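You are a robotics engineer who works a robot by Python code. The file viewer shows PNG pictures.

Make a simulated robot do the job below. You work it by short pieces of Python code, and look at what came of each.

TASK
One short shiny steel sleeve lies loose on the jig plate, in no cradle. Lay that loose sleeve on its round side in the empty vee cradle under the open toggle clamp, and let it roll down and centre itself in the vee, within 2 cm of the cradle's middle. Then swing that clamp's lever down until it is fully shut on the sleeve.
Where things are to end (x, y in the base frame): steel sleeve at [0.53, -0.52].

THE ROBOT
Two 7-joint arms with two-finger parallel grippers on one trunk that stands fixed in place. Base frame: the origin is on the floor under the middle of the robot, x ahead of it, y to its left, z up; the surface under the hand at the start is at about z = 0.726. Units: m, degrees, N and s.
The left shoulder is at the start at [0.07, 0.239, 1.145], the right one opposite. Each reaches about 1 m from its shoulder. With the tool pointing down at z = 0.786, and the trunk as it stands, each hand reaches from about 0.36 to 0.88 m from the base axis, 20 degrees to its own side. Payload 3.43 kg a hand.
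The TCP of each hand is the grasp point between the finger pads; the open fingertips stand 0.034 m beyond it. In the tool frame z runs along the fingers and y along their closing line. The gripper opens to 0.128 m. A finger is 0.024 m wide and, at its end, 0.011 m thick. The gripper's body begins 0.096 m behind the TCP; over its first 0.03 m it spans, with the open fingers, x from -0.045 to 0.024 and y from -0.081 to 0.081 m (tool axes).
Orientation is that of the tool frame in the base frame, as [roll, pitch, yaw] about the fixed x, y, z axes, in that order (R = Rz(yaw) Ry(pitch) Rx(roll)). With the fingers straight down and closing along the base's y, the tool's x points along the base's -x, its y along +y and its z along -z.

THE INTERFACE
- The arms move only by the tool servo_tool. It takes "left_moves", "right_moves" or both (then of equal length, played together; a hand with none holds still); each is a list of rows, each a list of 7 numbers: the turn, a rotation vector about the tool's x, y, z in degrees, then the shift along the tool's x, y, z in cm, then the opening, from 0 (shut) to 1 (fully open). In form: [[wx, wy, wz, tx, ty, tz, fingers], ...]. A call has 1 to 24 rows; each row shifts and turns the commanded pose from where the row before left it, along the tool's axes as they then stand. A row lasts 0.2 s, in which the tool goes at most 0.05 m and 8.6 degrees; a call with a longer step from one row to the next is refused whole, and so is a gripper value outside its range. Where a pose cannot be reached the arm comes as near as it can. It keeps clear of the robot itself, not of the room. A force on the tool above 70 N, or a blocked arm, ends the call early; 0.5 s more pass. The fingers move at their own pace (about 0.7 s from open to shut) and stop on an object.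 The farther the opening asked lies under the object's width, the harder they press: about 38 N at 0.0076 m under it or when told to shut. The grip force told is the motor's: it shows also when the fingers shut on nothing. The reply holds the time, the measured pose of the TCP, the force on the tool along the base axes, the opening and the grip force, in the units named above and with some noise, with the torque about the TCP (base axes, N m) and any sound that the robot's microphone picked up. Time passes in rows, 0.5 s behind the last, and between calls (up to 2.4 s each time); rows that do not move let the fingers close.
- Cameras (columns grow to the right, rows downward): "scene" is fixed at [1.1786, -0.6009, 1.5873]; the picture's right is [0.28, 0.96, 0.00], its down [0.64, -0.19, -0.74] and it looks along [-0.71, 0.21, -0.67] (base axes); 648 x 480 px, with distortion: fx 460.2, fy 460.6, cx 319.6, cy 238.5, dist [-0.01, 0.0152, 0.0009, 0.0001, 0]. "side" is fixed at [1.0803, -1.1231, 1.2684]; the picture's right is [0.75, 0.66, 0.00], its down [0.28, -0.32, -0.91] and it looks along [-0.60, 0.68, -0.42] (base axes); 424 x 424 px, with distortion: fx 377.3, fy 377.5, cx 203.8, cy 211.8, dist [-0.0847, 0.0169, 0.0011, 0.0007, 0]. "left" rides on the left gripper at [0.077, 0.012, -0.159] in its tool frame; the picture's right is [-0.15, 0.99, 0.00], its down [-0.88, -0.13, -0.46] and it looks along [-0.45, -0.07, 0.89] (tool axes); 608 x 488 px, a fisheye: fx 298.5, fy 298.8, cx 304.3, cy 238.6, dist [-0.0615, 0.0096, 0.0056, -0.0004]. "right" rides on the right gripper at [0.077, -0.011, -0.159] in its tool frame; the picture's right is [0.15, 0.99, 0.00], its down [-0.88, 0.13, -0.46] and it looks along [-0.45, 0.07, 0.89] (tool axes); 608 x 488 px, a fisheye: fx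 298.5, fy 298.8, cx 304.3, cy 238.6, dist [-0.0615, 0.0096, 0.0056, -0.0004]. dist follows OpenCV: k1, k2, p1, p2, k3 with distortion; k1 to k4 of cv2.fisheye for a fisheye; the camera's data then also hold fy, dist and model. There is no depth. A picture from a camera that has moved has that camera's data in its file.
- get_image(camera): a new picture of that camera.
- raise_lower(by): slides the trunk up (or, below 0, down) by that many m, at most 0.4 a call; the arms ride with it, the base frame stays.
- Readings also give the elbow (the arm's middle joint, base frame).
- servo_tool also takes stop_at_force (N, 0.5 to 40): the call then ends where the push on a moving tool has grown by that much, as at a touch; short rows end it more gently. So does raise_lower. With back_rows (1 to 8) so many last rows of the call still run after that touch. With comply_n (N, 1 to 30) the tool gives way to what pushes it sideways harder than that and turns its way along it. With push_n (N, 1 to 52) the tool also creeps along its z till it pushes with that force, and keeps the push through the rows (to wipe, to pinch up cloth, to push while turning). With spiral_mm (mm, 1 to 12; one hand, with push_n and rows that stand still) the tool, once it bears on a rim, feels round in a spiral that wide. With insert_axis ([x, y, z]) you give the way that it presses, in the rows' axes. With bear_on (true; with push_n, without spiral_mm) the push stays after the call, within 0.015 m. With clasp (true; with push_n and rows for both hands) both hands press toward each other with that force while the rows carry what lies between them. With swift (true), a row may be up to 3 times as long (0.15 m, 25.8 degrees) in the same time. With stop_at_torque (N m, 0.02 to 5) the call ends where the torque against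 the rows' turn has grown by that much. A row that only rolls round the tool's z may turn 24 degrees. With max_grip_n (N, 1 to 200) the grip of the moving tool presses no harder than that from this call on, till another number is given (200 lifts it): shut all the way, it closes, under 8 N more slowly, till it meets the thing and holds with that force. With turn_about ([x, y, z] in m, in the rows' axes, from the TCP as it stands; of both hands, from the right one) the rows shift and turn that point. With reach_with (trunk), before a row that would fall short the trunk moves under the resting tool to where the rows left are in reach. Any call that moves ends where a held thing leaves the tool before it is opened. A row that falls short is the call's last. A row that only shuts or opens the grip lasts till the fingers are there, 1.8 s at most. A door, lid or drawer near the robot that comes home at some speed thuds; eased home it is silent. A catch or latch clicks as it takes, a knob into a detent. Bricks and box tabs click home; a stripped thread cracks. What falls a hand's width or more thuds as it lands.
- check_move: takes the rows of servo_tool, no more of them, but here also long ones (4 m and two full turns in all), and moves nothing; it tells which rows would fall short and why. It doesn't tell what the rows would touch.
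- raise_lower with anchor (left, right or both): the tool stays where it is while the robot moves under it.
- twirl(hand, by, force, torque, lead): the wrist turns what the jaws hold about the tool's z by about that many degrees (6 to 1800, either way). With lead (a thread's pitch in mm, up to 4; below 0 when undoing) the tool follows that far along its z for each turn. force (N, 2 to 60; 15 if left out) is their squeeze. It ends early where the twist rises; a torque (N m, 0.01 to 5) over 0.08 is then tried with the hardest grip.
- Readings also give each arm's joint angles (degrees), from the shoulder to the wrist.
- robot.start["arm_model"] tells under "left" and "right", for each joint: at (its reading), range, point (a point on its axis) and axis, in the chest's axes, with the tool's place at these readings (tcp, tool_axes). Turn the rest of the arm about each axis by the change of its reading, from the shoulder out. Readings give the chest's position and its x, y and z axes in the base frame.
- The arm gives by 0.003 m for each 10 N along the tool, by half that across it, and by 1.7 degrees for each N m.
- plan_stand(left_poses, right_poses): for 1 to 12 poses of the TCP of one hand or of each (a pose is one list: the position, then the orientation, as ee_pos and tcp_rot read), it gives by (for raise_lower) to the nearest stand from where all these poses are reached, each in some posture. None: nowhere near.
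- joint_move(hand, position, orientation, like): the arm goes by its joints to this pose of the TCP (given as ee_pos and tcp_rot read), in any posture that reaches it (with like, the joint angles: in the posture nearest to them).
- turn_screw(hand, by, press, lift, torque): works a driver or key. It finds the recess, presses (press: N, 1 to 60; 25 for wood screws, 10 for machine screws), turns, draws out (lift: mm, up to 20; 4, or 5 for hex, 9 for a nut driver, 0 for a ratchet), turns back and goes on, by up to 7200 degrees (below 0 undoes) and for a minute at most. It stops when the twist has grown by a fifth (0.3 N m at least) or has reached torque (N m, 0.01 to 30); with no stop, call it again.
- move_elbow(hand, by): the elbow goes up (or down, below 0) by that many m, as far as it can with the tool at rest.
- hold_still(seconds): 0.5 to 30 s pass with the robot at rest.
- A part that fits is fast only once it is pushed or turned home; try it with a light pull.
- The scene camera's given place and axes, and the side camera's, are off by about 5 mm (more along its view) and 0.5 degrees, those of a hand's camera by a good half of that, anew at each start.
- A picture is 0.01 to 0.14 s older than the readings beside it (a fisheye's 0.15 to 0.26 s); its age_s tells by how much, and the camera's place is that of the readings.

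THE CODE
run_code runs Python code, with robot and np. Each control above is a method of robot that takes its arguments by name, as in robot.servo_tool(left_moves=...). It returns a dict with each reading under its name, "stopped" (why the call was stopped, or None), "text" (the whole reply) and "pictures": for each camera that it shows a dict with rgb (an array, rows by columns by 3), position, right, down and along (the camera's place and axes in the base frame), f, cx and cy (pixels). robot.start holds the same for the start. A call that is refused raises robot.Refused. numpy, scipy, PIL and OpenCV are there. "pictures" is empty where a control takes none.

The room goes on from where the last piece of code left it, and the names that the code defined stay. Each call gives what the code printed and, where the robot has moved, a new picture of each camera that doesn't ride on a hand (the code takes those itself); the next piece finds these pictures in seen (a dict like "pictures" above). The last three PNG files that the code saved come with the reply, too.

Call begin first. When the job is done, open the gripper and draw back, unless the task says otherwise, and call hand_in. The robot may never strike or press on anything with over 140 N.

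Request:
begin()

```text
The code runs in /workdir/runs/start0.
t: 0.0
left_ee_pos: [0.7009, -0.0159, 1.0928]
left_tcp_rot: [179.9, 0.0, -180.0]
left_ft_force: [0.7, -0.2, -0.4]
left_moment: [0.0, 0.03, -0.01]
left_finger_gap: 0.1282
left_finger_force: 0.1
left_joint angles: [105.5, 4.5, -87.9, 58.7, -78.4, 100.6, -124.4]
left_elbow: [0.4817, 0.238, 1.2612]
right_ee_pos: [0.5087, -0.5539, 1.0264]
right_tcp_rot: [179.9, -0.1, 180.0]
right_ft_force: [0.0, 0.6, 0.2]
right_moment: [-0.02, 0.03, 0.06]
right_finger_gap: 0.1281
right_finger_force: 0.1
right_joint angles: [-22.1, 117.4, 15.9, 99.7, 113.8, -77.9, 16.3]
right_elbow: [0.1772, -0.6161, 1.3231]
trunk travel left (down, up): [-0.625, 0.315]
chest position: [0.0047, -0.0026, 1.1446]
chest axes: [[1.0, -0.0002, -0.004], [0.0002, 1.0, 0.0021], [0.004, -0.0021, 1.0]]
at 0 s; pictures: scene, side
```

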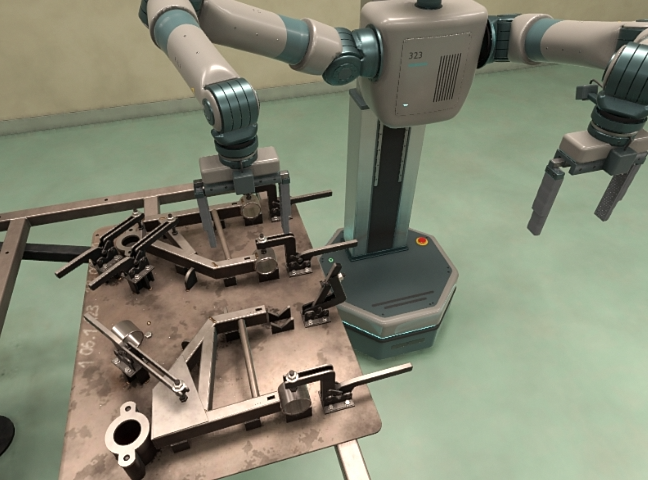

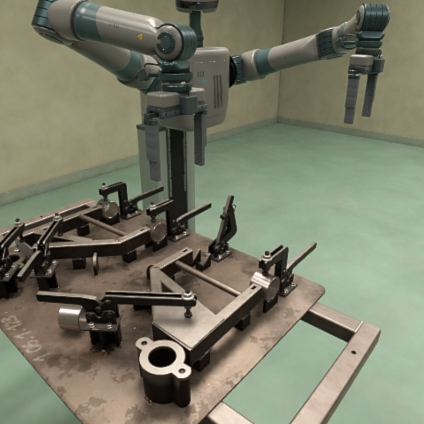

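```python
from PIL import Image
import cv2
print(robot.start.keys())
def save(pic,name,scale=2,crop=None):
    a=pic['rgb']
    if crop: a=a[crop[1]:crop[3],crop[0]:crop[2]]
    im=Image.fromarray(np.asarray(a,dtype=np.uint8)); im=im.resize((int(im.width*scale),int(im.height*scale)),Image.LANCZOS); im.save(name)
S=robot.start['pictures']
save(S['scene'],'a.png',3,(40,170,440,480))
save(S['side'],'b.png',3,(0,150,400,424))
r=robot.get_image(camera='right')
print(r['text'])
p=r['pictures']['right']; print({k:v for k,v in p.items() if k!='rgb'})
save(p,'c.png',2)
R0=p
```

```text
dict_keys(['stopped', 'text', 't', 'left_ee_pos', 'left_tcp_rot', 'left_ft_force', 'left_moment', 'left_finger_gap', 'left_finger_force', 'left_joint angles', 'left_elbow', 'right_ee_pos', 'right_tcp_rot', 'right_ft_force', 'right_moment', 'right_finger_gap', 'right_finger_force', 'right_joint angles', 'right_elbow', 'trunk travel left (down, up)', 'chest position', 'chest axes', 'pictures', 'arm_model'])
taken
{'position': array([ 0.4303, -0.5651,  1.1849]), 'right': array([-1.449e-01,  9.895e-01,  4.000e-04]), 'down': array([0.881 , 0.1288, 0.4552]), 'along': array([ 0.4504,  0.0663, -0.8904]), 'f': 298.5, 'cx': 304.3, 'cy': 238.6, 'fy': 298.8, 'dist': array([-0.0615,  0.0096,  0.0056, -0.0004]), 'model': 'fisheye', 'age_s': 0.196}
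at 0 s; pictures: a.png, b.png, c.png
```

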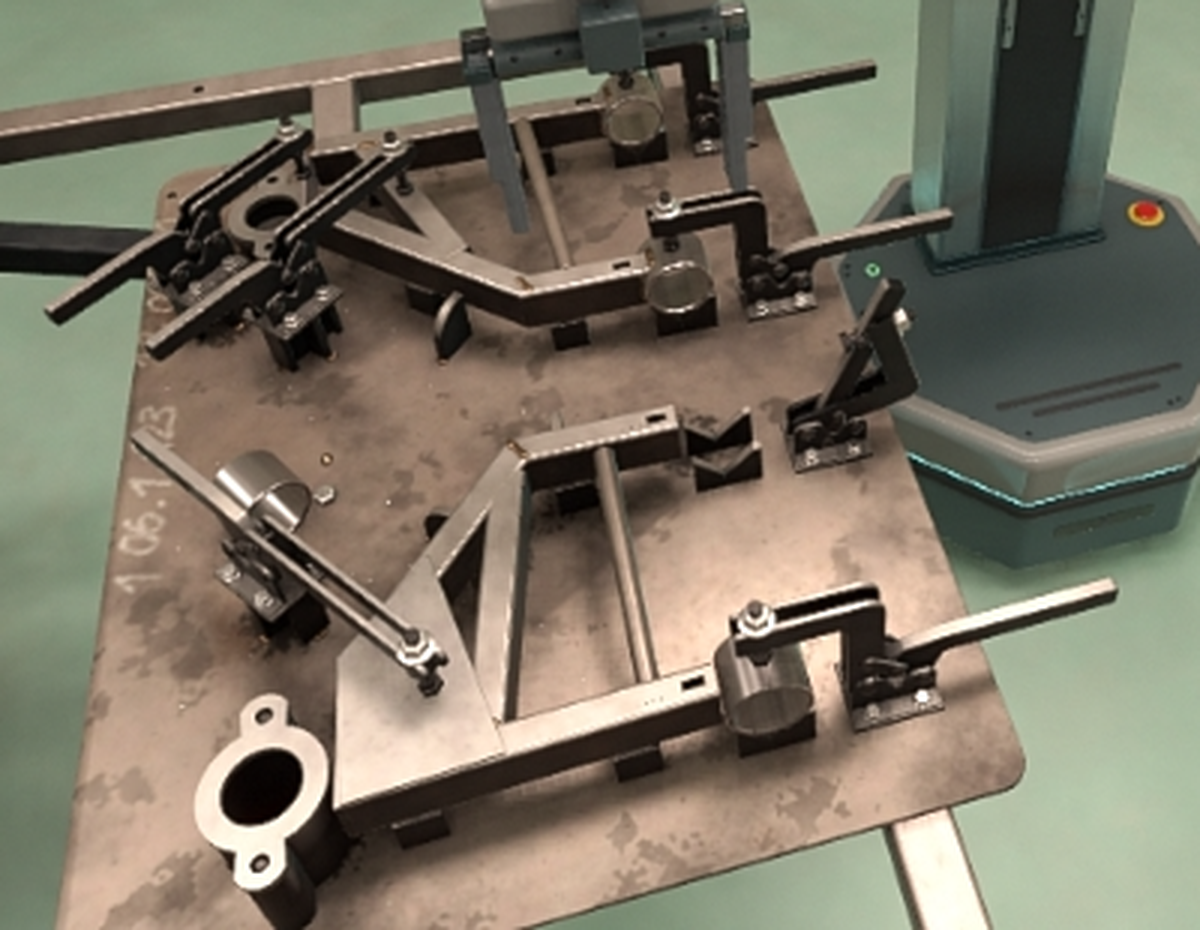

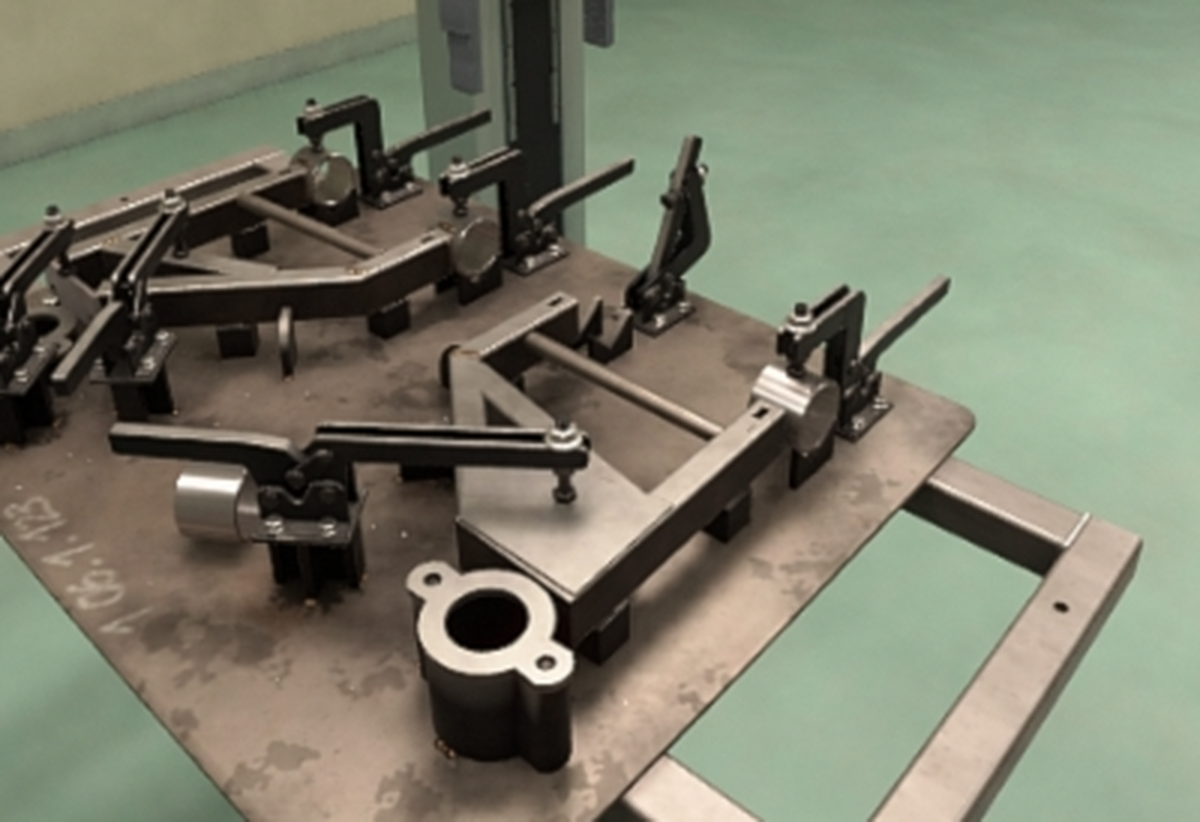

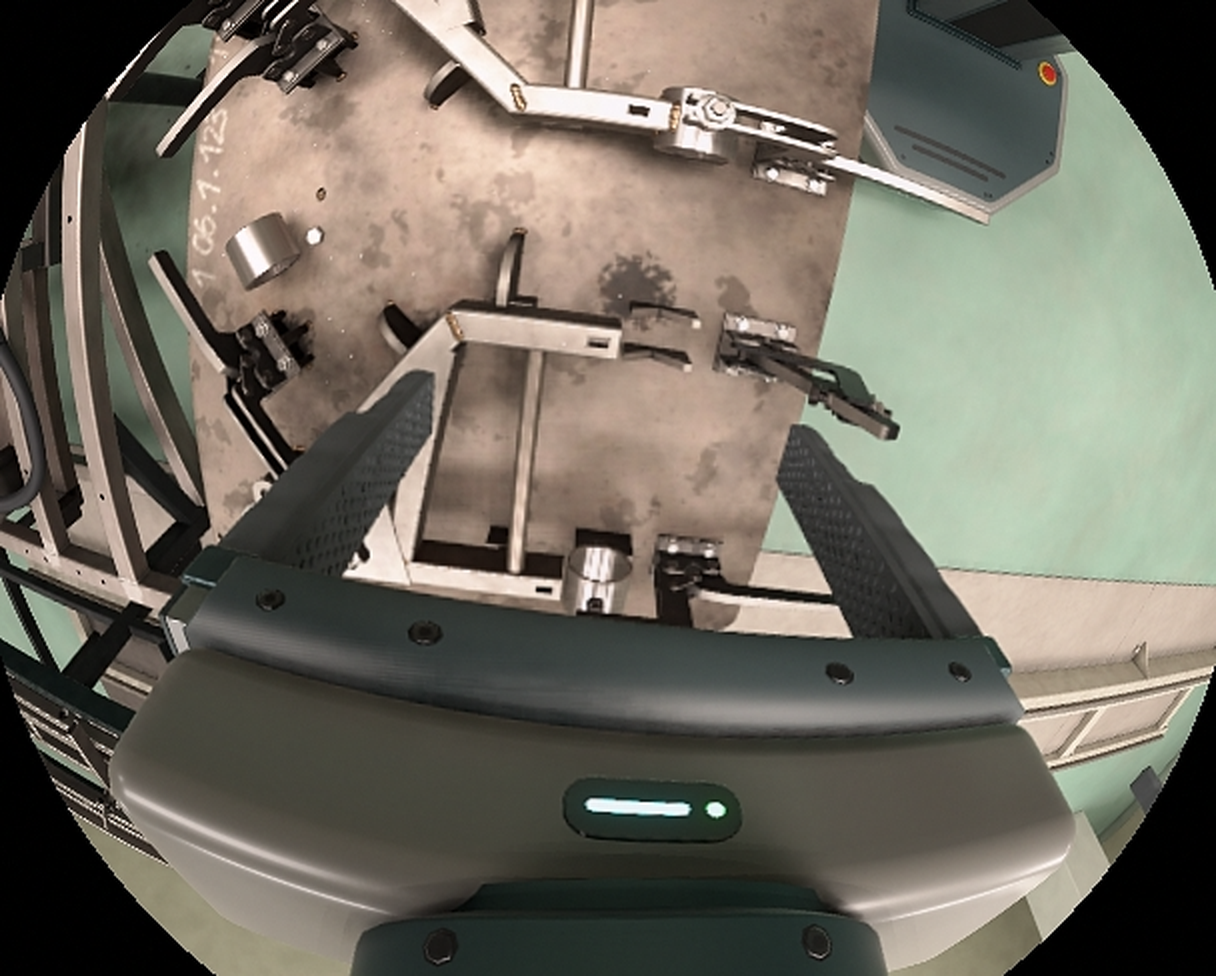

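```python
from scipy.spatial.transform import Rotation as Rot
print({k:v for k,v in S['scene'].items() if k!='rgb'})
def Kof(p): return np.array([[p['f'],0,p['cx']],[0,p.get('fy',p['f']),p['cy']],[0,0,1.]])
def Rc(p):
    M=np.array([p['right'],p['down'],p['along']],float).T
    U,_,Vt=np.linalg.svd(M); return U@Vt
def ray(p,uv):
    pts=np.array([[uv]],float)
    if p.get('model')=='fisheye': n=cv2.fisheye.undistortPoints(pts,Kof(p),np.array(p['dist'],float))[0,0]
    else: n=cv2.undistortPoints(pts,Kof(p),np.array(p['dist'],float))[0,0]
    d=Rc(p)@np.array([n[0],n[1],1]); return np.array(p['position'],float),d/np.linalg.norm(d)
def proj(p,X):
    X=np.atleast_2d(np.array(X,float)); c=(X-p['position'])@Rc(p)
    if p.get('model')=='fisheye': u=cv2.fisheye.projectPoints(c[None],np.zeros(3),np.zeros(3),Kof(p),np.array(p['dist'],float))[0][0]
    else: u=cv2.projectPoints(c,np.zeros(3),np.zeros(3),Kof(p),np.array(p['dist'],float))[0][:,0]
    return u
def onz(p,uv,z):
    o,d=ray(p,uv); return o+d*(z-o[2])/d[2]
def tri(obs):
    A=np.zeros((3,3));b=np.zeros(3)
    for p,uv in obs:
        o,d=ray(p,uv);M=np.eye(3)-np.outer(d,d);A+=M;b+=M@o
    X=np.linalg.solve(A,b)
    return X,[np.round(proj(p,X)[0]-uv,1) for p,uv in obs]
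np.set_printoptions(precision=4,suppress=True)
sc=lambda u,v:(S['scene'],(40+u/3-1/3,170+v/3-1/3))
sd=lambda u,v:(S['side'],(u/3-1/3,150+v/3-1/3))
rh=lambda u,v:(R0,(u/2-.25,v/2-.25))
print('lever tip',tri([sc(890,284),sd(693,140),rh(890,432)]))
print('sleeve',tri([sc(262,490),sd(215,503),rh(263,250)]))
print('nut',tri([sc(324,494),rh(315,236)]))
print('hole',tri([sc(657,418),sd(557,301),rh(599,343)]))
print('vee near tip',tri([sc(759,445),sd(630,311),rh(688,366)]))
print('vee far tip',tri([sc(747,410),sd(599,300),rh(695,323)]))
print('closed lever',tri([sc(1113,588),sd(945,282)]))
print('closed lever2',tri([sc(950,217),sd(632,163),rh(989,215)]))
print('closed spindle',tri([sc(755,607),sd(801,307)]))
print('closed spindle2',tri([sc(665,198),sd(457,160),rh(718,107)]))
```

```text
{'position': array([ 1.1786, -0.6009,  1.5873]), 'right': array([0.2779, 0.9606, 0.    ]), 'down': array([ 0.6445, -0.1865, -0.7415]), 'along': array([-0.7123,  0.2061, -0.671 ]), 'f': 460.2, 'cx': 319.6, 'cy': 238.5, 'fy': 460.6, 'dist': array([-0.01  ,  0.0152,  0.0009,  0.0001,  0.    ]), 'model': 'radial', 'age_s': 0.123}
lever tip (array([ 0.5251, -0.3793,  0.8862]), [array([-2.1,  1.1]), array([ 1.1, -0.3]), array([ 2.6, -1.2])])
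sleeve (array([ 0.478 , -0.8442,  0.7519]), [array([-2.5,  2.8]), array([ 2.9, -2.2]), array([-0.3, -3.2])])
nut (array([ 0.4742, -0.7996,  0.7355]), [array([-0.2, -0.1]), array([0.3, 0.1])])
hole (array([ 0.5253, -0.5552,  0.7996]), [array([-2.2,  0.4]), array([ 1.3, -0.3]), array([ 2. , -1.1])])
vee near tip (array([ 0.5424, -0.4853,  0.7644]), [array([-2.5,  0.4]), array([0.8, 0.1]), array([ 3. , -0.1])])
vee far tip (array([ 0.5085, -0.4866,  0.7639]), [array([-2.5,  1. ]), array([ 1. , -0.4]), array([ 2.9, -0.8])])
closed lever (array([ 0.7319, -0.281 ,  0.7751]), [array([-0.4, -0.9]), array([0.6, 0.5])])
closed lever2 (array([ 0.3615, -0.2696,  0.7789]), [array([-1.6,  0.8]), array([0.9, 0.2]), array([ 2.1, -0.6])])
closed spindle (array([ 0.7311, -0.5247,  0.8596]), [array([-0.3, -0.8]), array([0.6, 0.5])])
closed spindle2 (array([ 0.3642, -0.5137,  0.864 ]), [array([-2.3,  0.8]), array([ 1.6, -0.1]), array([ 2.7, -2. ])])
at 0 s; pictures: none, as the robot has not moved
```

```python
st={'last':robot.start}
def pose(h='right',r=None):
    r=r or st['last']
    return np.array(r[h+'_ee_pos'],float),Rot.from_euler('xyz',r[h+'_tcp_rot'],degrees=True)
def Rdown(yaw=0): return Rot.from_euler('z',yaw,degrees=True)*Rot.from_euler('xyz',[180,0,180],degrees=True)
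def rows_to(p0,R0_,p1,R1,g,step=0.03,ang=6,n=None):
    dR=(R0_.inv()*R1).as_rotvec()
    if n is None: n=max(1,int(np.ceil(max(np.linalg.norm(p1-p0)/step,np.degrees(np.linalg.norm(dR))/ang))))
    rows=[];Rp=R0_
    for i in range(n):
        t=Rp.inv().apply((p1-p0)/n)*100
        rows.append(list(np.degrees(dR/n))+list(t)+[g])
        Rp=Rp*Rot.from_rotvec(dR/n)
    return [[float(x) for x in r] for r in rows]
def rep(r,h='right'):
    print('t',r['t'],'pos',r[h+'_ee_pos'],'rot',r[h+'_tcp_rot'],'F',r[h+'_ft_force'],'M',r[h+'_moment'],'gap',r[h+'_finger_gap'],'gf',r[h+'_finger_force'],'stopped',r['stopped'])
    ex=[l for l in r['text'].split('\n') if not (l.startswith('left_') or l.startswith('right_') or l.startswith('t:') or l.startswith('chest') or l.startswith('trunk travel'))]
    if ex: print('   ',ex)
G={'right':1.0,'left':1.0}
def run(rows,h='right',**kw):
    for i in range(0,len(rows),24):
        r=robot.servo_tool(**{h+'_moves':rows[i:i+24]},**kw); st['last']=r; rep(r,h)
        if r['stopped']: break
    G[h]=rows[-1][6]
    return r
def goto(p1,R1=None,g=None,h='right',step=0.03,ang=6,check=False,**kw):
    p0,R0_=pose(h); R1=R1 if R1 is not None else R0_
    g=G[h] if g is None else g
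    rows=rows_to(p0,R0_,np.array(p1,float),R1,g,step,ang)
    if check:
        print(robot.check_move(**{h+'_moves':rows[:24]})['text']); return
    return run(rows,h,**kw)
def snap(name=None,scale=2,crop=None,cam='right'):
    p=robot.get_image(camera=cam)['pictures'][cam]
    if name: save(p,name,scale,crop)
    return p
goto([0.40,-0.42,0.98],Rdown(0),check=True)
goto([0.40,-0.42,0.98],Rdown(0))
robot.hold_still(seconds=0.5)
P1=snap('a.png')
```

```text
every row is in reach
t 2.7 pos [0.3982, -0.4192, 0.9805] rot [-179.7, 0.0, -180.0] F [0.3, 0.3, 0.3] M [0.0, 0.01, 0.04] gap 0.1281 gf 0.2 stopped None
    ["right joints allow a turn about the tool's z of: [150.0, -220.0]"]
at 3 s; pictures: scene, side, a.png
```

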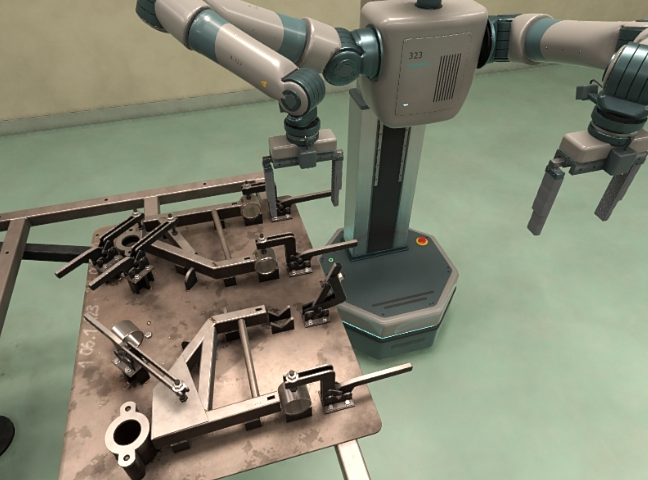

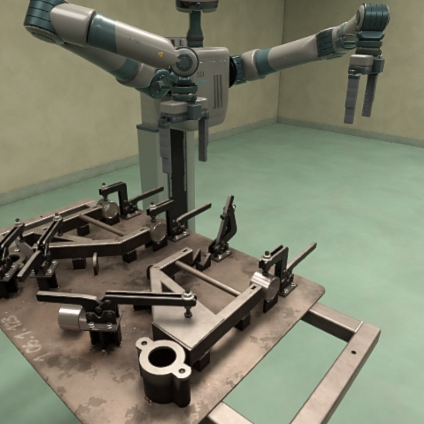

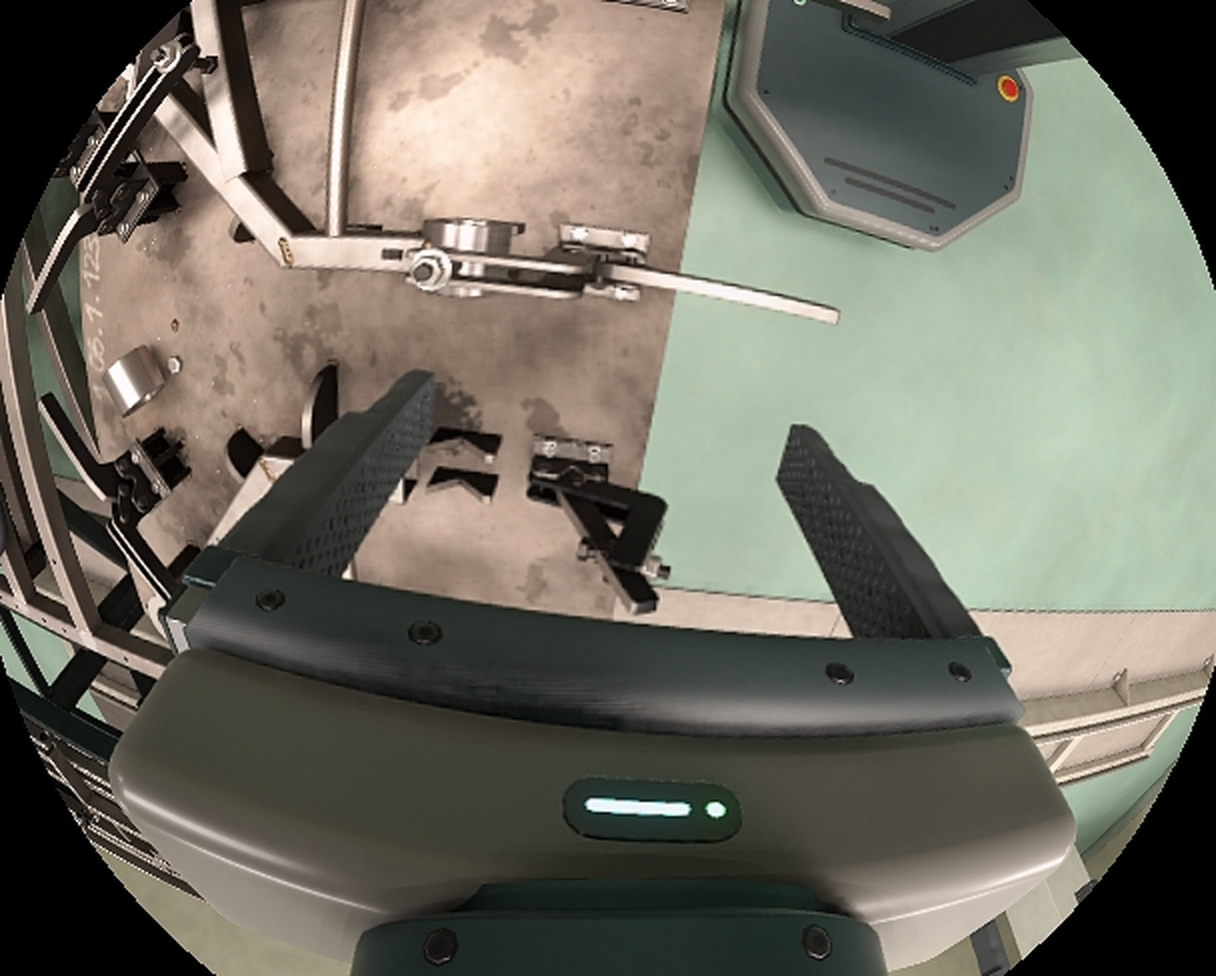

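```python
goto([0.58,-0.46,0.96],Rdown(0))
robot.hold_still(seconds=0.5)
P2=snap('a.png',4,(170,20,470,260))
goto([0.70,-0.46,0.96],Rdown(0)*Rot.from_euler('y',10,degrees=True))
robot.hold_still(seconds=0.5)
P3=snap('b.png',4,(170,0,470,240))
save(P1,'c.png',5,(170,170,410,330))
```

```text
t 5.2 pos [0.5782, -0.4585, 0.9601] rot [179.6, 0.1, 179.9] F [-0.7, 0.1, -0.4] M [-0.01, 0.01, -0.01] gap 0.1281 gf 0.0 stopped None
    ["right joints allow a turn about the tool's z of: [160.0, -200.0]"]
t 7.3 pos [0.7034, -0.4617, 0.9594] rot [-179.8, -9.9, 179.8] F [0.1, -0.1, -0.8] M [-0.02, 0.02, 0.03] gap 0.1281 gf 0.1 stopped None
    ["right joints allow a turn about the tool's z of: [160.0, -170.0]"]
at 8 s; pictures: scene, side, a.png, b.png, c.png
```

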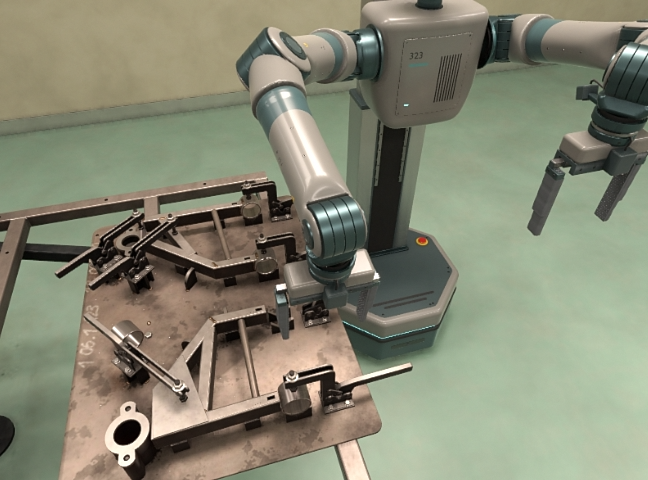

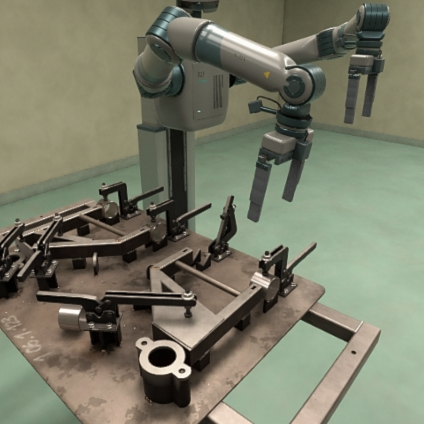

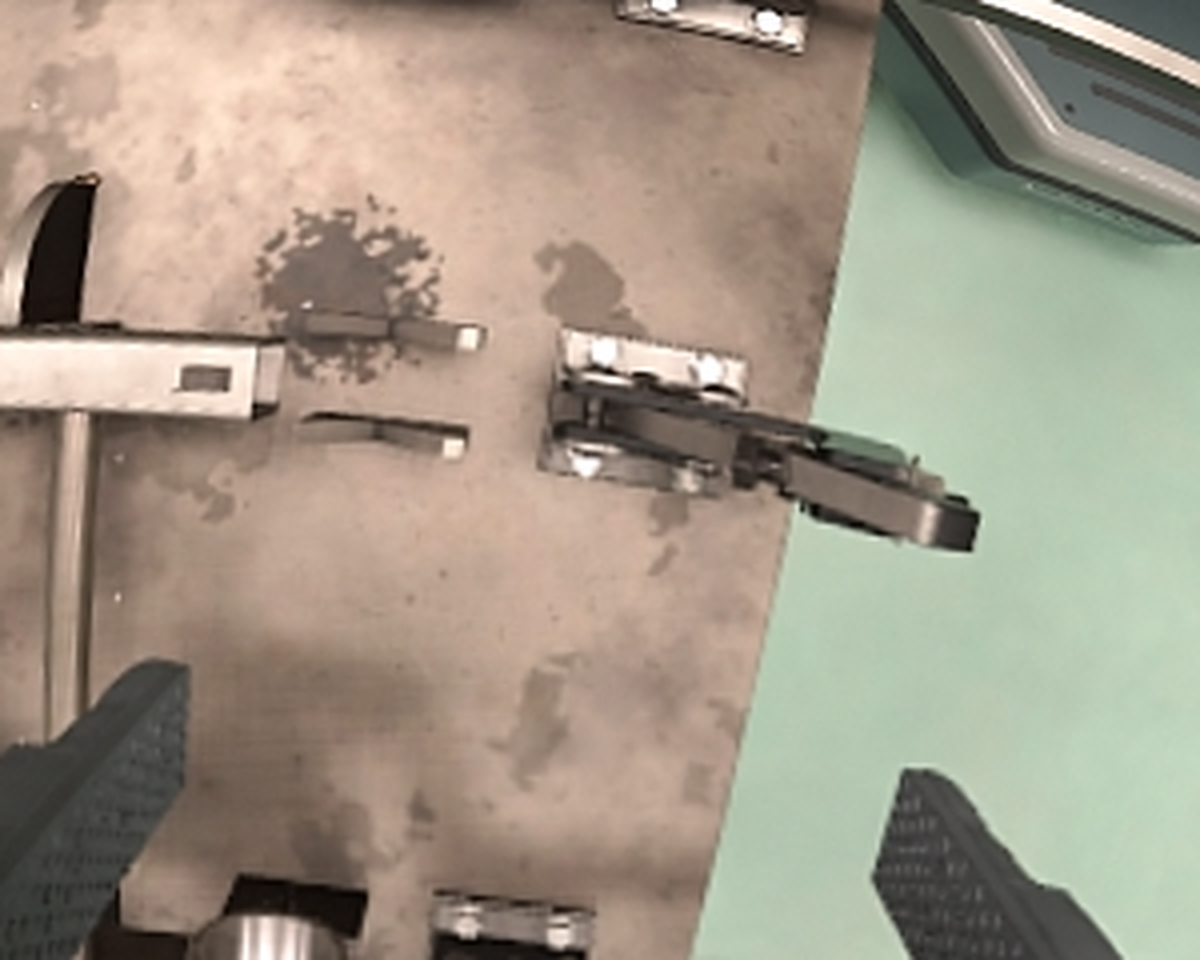

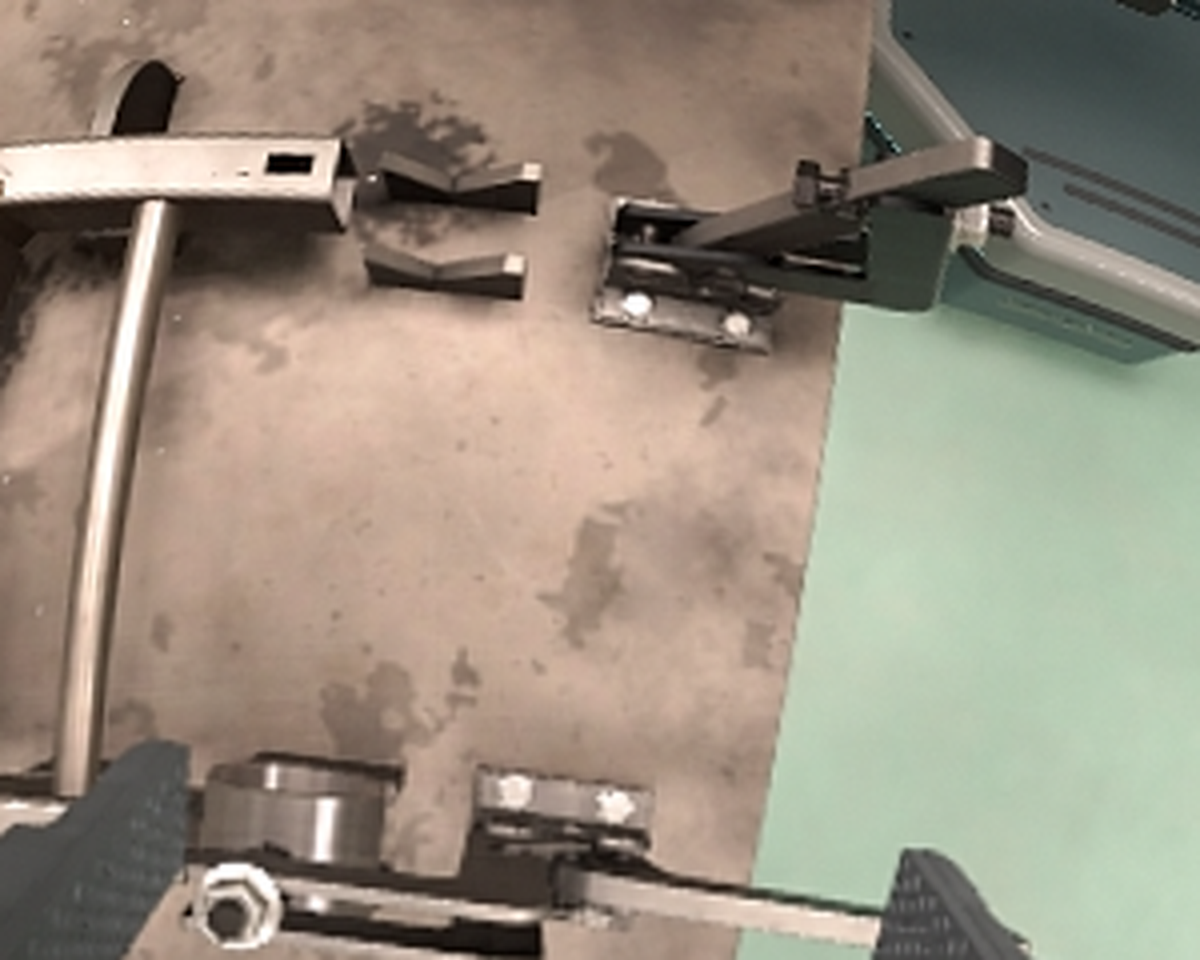

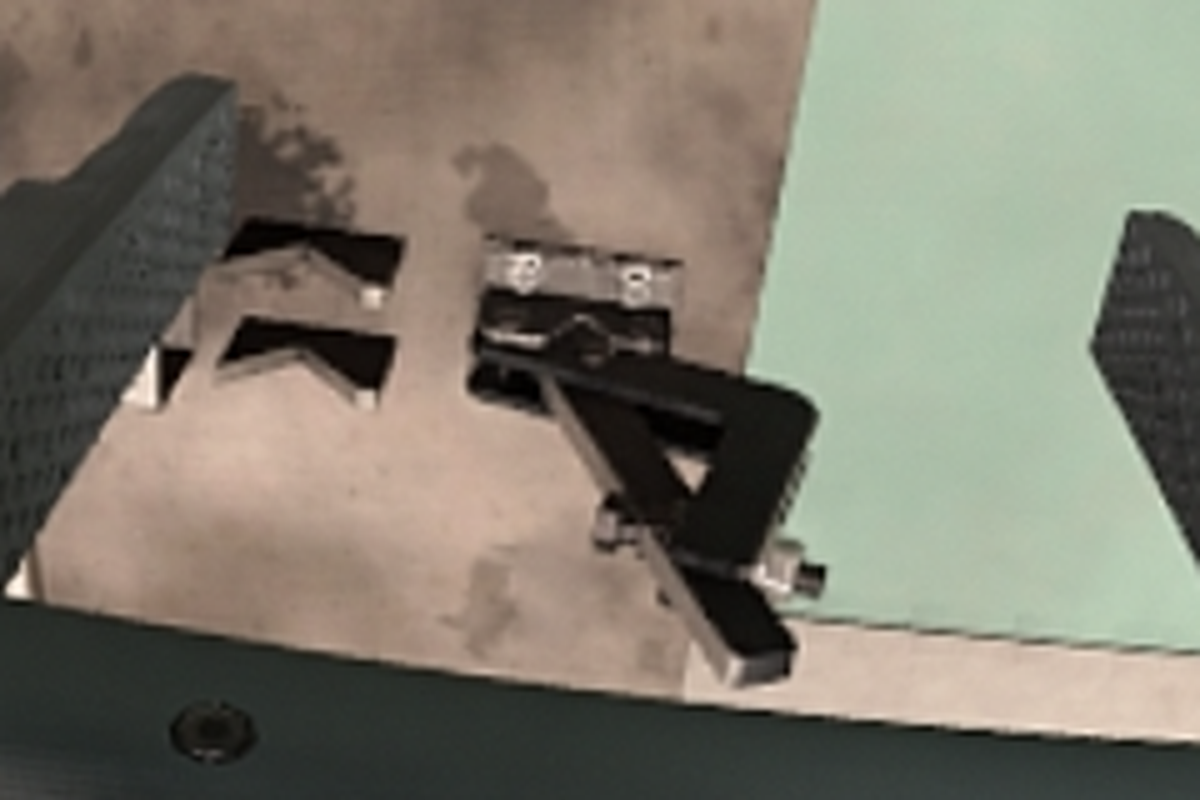

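```python
def cr(p,s,x0,y0): return lambda u,v:(p,(x0+(u+.5)/s-.5,y0+(v+.5)/s-.5))
p1=cr(P1,5,170,170);p2=cr(P2,4,170,20);p3=cr(P3,4,170,0)
def T(n,*o):
    X,e=tri(list(o)); print(n,X,[list(x) for x in e]); return X
T('vee -x plate +y tip',p1(371,297),p2(469,338),p3(532,171),rh(695,323))
T('vee +x plate +y tip',p1(365,397),p2(453,447),p3(514,264),rh(688,366))
T('vee -x bottom',p1(303,252),p2(390,328),p3(455,185))
T('vee +x bottom',p1(300,355),p2(378,432),p3(437,272))
T('vee +x -y tip',p1(220,378),p2(300,430),p3(368,250))
T('lever tip upper corner',p1(737,672),p2(928,522),p3(983,155))
T('lever tip lower corner',p1(790,660),p2(975,532),p3(1024,178))
T('spindle pad',p1(605,522),p2(745,460),p3(805,183))
T('spindle end',p1(820,578),p3(1010,222))
T('bolt1',p1(523,270),p2(603,352))
T('bolt2',p1(635,284),p2(707,370))
T('bolt3',p3(636,303),p2(585,460))
T('bolt4',p3(736,325),p2(688,474))
T('tube corner top +x',p1(157,405),p2(250,417),p3(330,199))
T('tube corner top -x',p2(256,342),p3(341,141))
T('tube corner low +x',p1(190,350),p2(277,408),p3(346,231))
T('lever root upper',p1(543,375),p2(606,416),p3(678,240))
T('arm corner',p1(815,410),p3(935,305))
```

```text
vee -x plate +y tip [ 0.512  -0.4885  0.7585] [[np.float64(0.8), np.float64(-0.5)], [np.float64(-1.0), np.float64(0.3)], [np.float64(-0.7), np.float64(-0.4)], [np.float64(0.6), np.float64(0.5)]]
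vee +x plate +y tip [ 0.5461 -0.4885  0.7574] [[np.float64(0.9), np.float64(-0.3)], [np.float64(-0.8), np.float64(0.1)], [np.float64(-0.1), np.float64(-0.5)], [np.float64(-0.2), np.float64(0.6)]]
vee -x bottom [ 0.5121 -0.514   0.7359] [[np.float64(0.8), np.float64(-0.0)], [np.float64(-0.3), np.float64(0.3)], [np.float64(-0.5), np.float64(-0.4)]]
vee +x bottom [ 0.5467 -0.5138  0.7373] [[np.float64(0.5), np.float64(-0.1)], [np.float64(-0.7), np.float64(0.3)], [np.float64(0.1), np.float64(-0.2)]]
vee +x -y tip [ 0.5464 -0.5348  0.7581] [[np.float64(0.3), np.float64(-0.3)], [np.float64(-0.3), np.float64(0.8)], [np.float64(-0.1), np.float64(-0.4)]]
lever tip upper corner [ 0.5298 -0.3844  0.8835] [[np.float64(0.3), np.float64(-0.5)], [np.float64(-0.8), np.float64(1.1)], [np.float64(0.4), np.float64(-0.6)]]
lever tip lower corner [ 0.5297 -0.3717  0.8779] [[np.float64(0.6), np.float64(-0.1)], [np.float64(-1.2), np.float64(0.5)], [np.float64(0.4), np.float64(-0.5)]]
spindle pad [ 0.5293 -0.4153  0.8323] [[np.float64(0.9), np.float64(0.1)], [np.float64(-1.0), np.float64(0.3)], [np.float64(-0.2), np.float64(-0.4)]]
spindle end [ 0.5295 -0.3625  0.8454] [[np.float64(0.3), np.float64(0.1)], [np.float64(-0.4), np.float64(-0.1)]]
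bolt1 [ 0.5105 -0.447   0.7329] [[np.float64(0.6), np.float64(0.2)], [np.float64(-0.7), np.float64(-0.3)]]
bolt2 [ 0.5105 -0.4131  0.7323] [[np.float64(0.6), np.float64(0.3)], [np.float64(-0.7), np.float64(-0.3)]]
bolt3 [ 0.5474 -0.4466  0.7319] [[np.float64(0.4), np.float64(0.1)], [np.float64(-0.4), np.float64(-0.1)]]
bolt4 [ 0.5472 -0.4117  0.726 ] [[np.float64(0.2), np.float64(0.0)], [np.float64(-0.2), np.float64(-0.0)]]
tube corner top +x [ 0.5395 -0.5441  0.79  ] [[np.float64(0.9), np.float64(-0.1)], [np.float64(-0.5), np.float64(0.5)], [np.float64(-0.6), np.float64(-0.4)]]
tube corner top -x [ 0.5175 -0.5451  0.7847] [[np.float64(0.3), np.float64(0.0)], [np.float64(-0.3), np.float64(-0.0)]]
tube corner low +x [ 0.5396 -0.5438  0.7563] [[np.float64(1.1), np.float64(0.0)], [np.float64(-0.8), np.float64(0.2)], [np.float64(-0.5), np.float64(-0.3)]]
lever root upper [ 0.53  -0.44   0.759] [[np.float64(-1.7), np.float64(-0.5)], [np.float64(3.0), np.float64(0.8)], [np.float64(-1.0), np.float64(-0.1)]]
arm corner [ 0.5314 -0.3547  0.7584] [[np.float64(1.5), np.float64(0.6)], [np.float64(-1.7), np.float64(-0.6)]]
at 8 s; pictures: none, as the robot has not moved
```

```python
def T(n,*o):
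    X,e=tri(list(o)); print(n,X,np.array(e).tolist()); return X
goto([0.60,-0.62,0.98],Rdown(0))
goto([0.56,-0.82,0.96],Rdown(0),check=True)
goto([0.56,-0.82,0.96],Rdown(0))
robot.hold_still(seconds=0.5)
Q1=snap('a.png',2)
save(Q1,'b.png',6,(200,30,400,190))
```

```text
t 10.3 pos [0.5998, -0.6195, 0.9799] rot [-180.0, -0.5, -179.7] F [0.0, 0.2, -0.6] M [-0.03, 0.03, -0.03] gap 0.1281 gf 0.0 stopped None
    ["right joints allow a turn about the tool's z of: [190.0, -170.0]"]
every row is in reach
t 13.2 pos [0.5592, -0.8201, 0.9594] rot [180.0, 0.3, -179.9] F [-0.1, -0.1, 0.1] M [-0.04, 0.01, 0.02] gap 0.1281 gf 0.2 stopped None
    ["right joints allow a turn about the tool's z of: [210.0, -130.0]"]
at 14 s; pictures: scene, side, a.png, b.png
```

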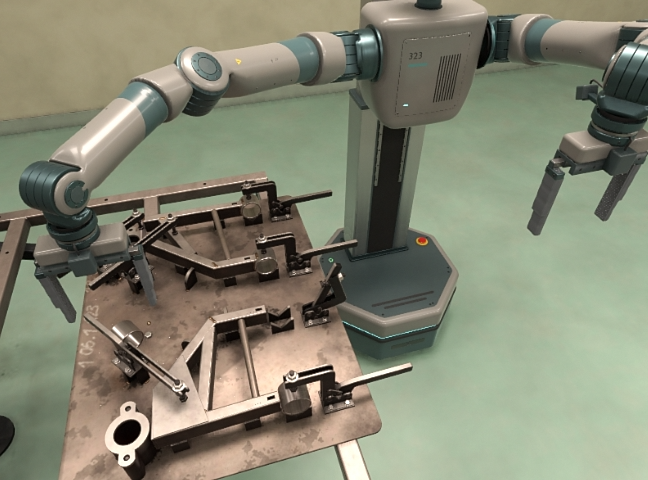

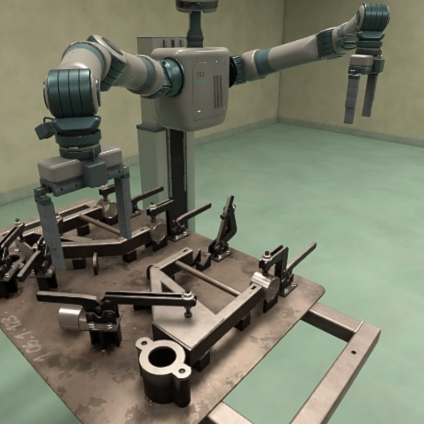

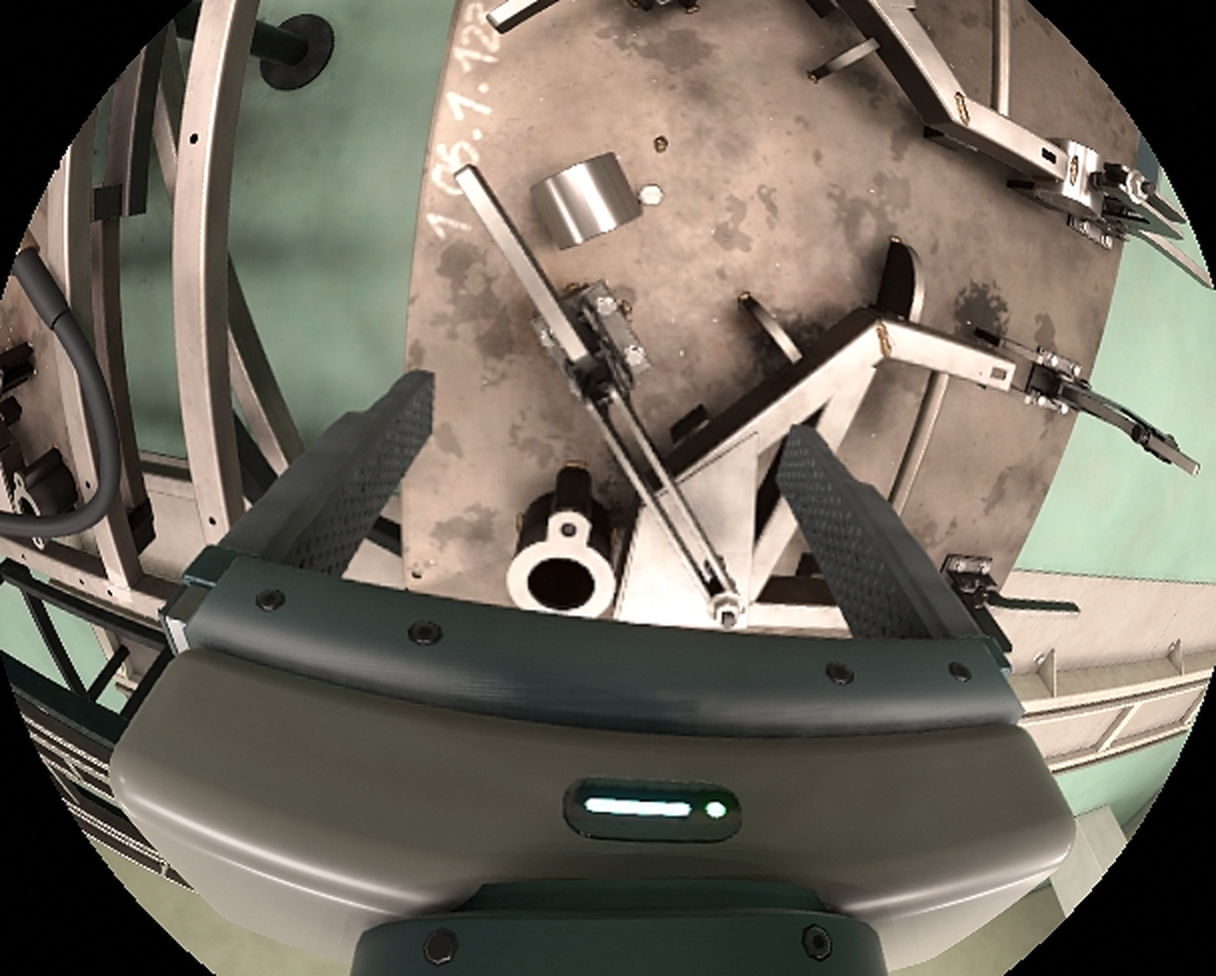

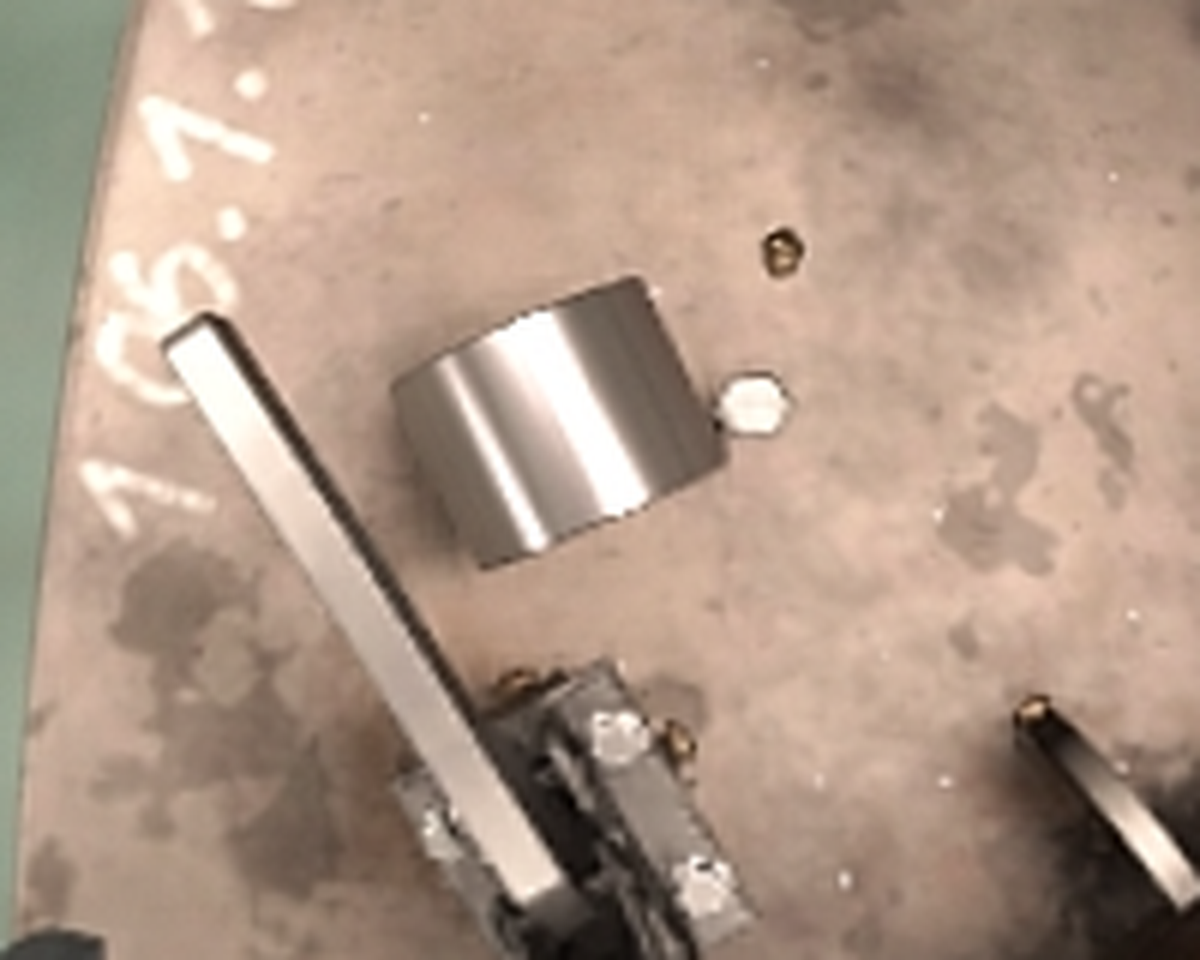

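```python
q1=cr(Q1,6,200,30)
for z in (0.752,):
    C=[onz(*q1(u,v),z) for u,v in [(390,385),(640,275),(728,460),(482,570)]]
    print(np.array(C)); print('D',np.linalg.norm(C[0]-C[1]),np.linalg.norm(C[2]-C[3]),'L',np.linalg.norm(C[1]-C[2]),np.linalg.norm(C[0]-C[3]),'c',np.mean(C,0))
    a=(C[2]+C[3]-C[0]-C[1]); b=(C[1]+C[2]-C[0]-C[3]); print(np.degrees(np.arctan2(a[1],a[0])),np.degrees(np.arctan2(b[1],b[0]))-90)
goto([0.44,-0.80,0.93],Rdown(0))
robot.hold_still(seconds=0.5)
Q2=snap('a.png',2)
save(Q2,'b.png',6,(160,110,360,270))
```

```text
[[ 0.4824 -0.8803  0.752 ]
 [ 0.4528 -0.8342  0.752 ]
 [ 0.4891 -0.8109  0.752 ]
 [ 0.5193 -0.8565  0.752 ]]
D 0.054767846166467626 0.054650841842947016 L 0.04305686856238829 0.04391286860913614 c [ 0.4859 -0.8455  0.752 ]
32.825155338708676 33.0882907222249
t 16.2 pos [0.441, -0.7987, 0.9308] rot [-179.9, 0.0, 179.5] F [-0.1, -0.5, 0.8] M [0.02, 0.0, 0.0] gap 0.1281 gf 0.1 stopped None
    ["right joints allow a turn about the tool's z of: [210.0, -150.0]"]
at 17 s; pictures: scene, side, a.png, b.png
```

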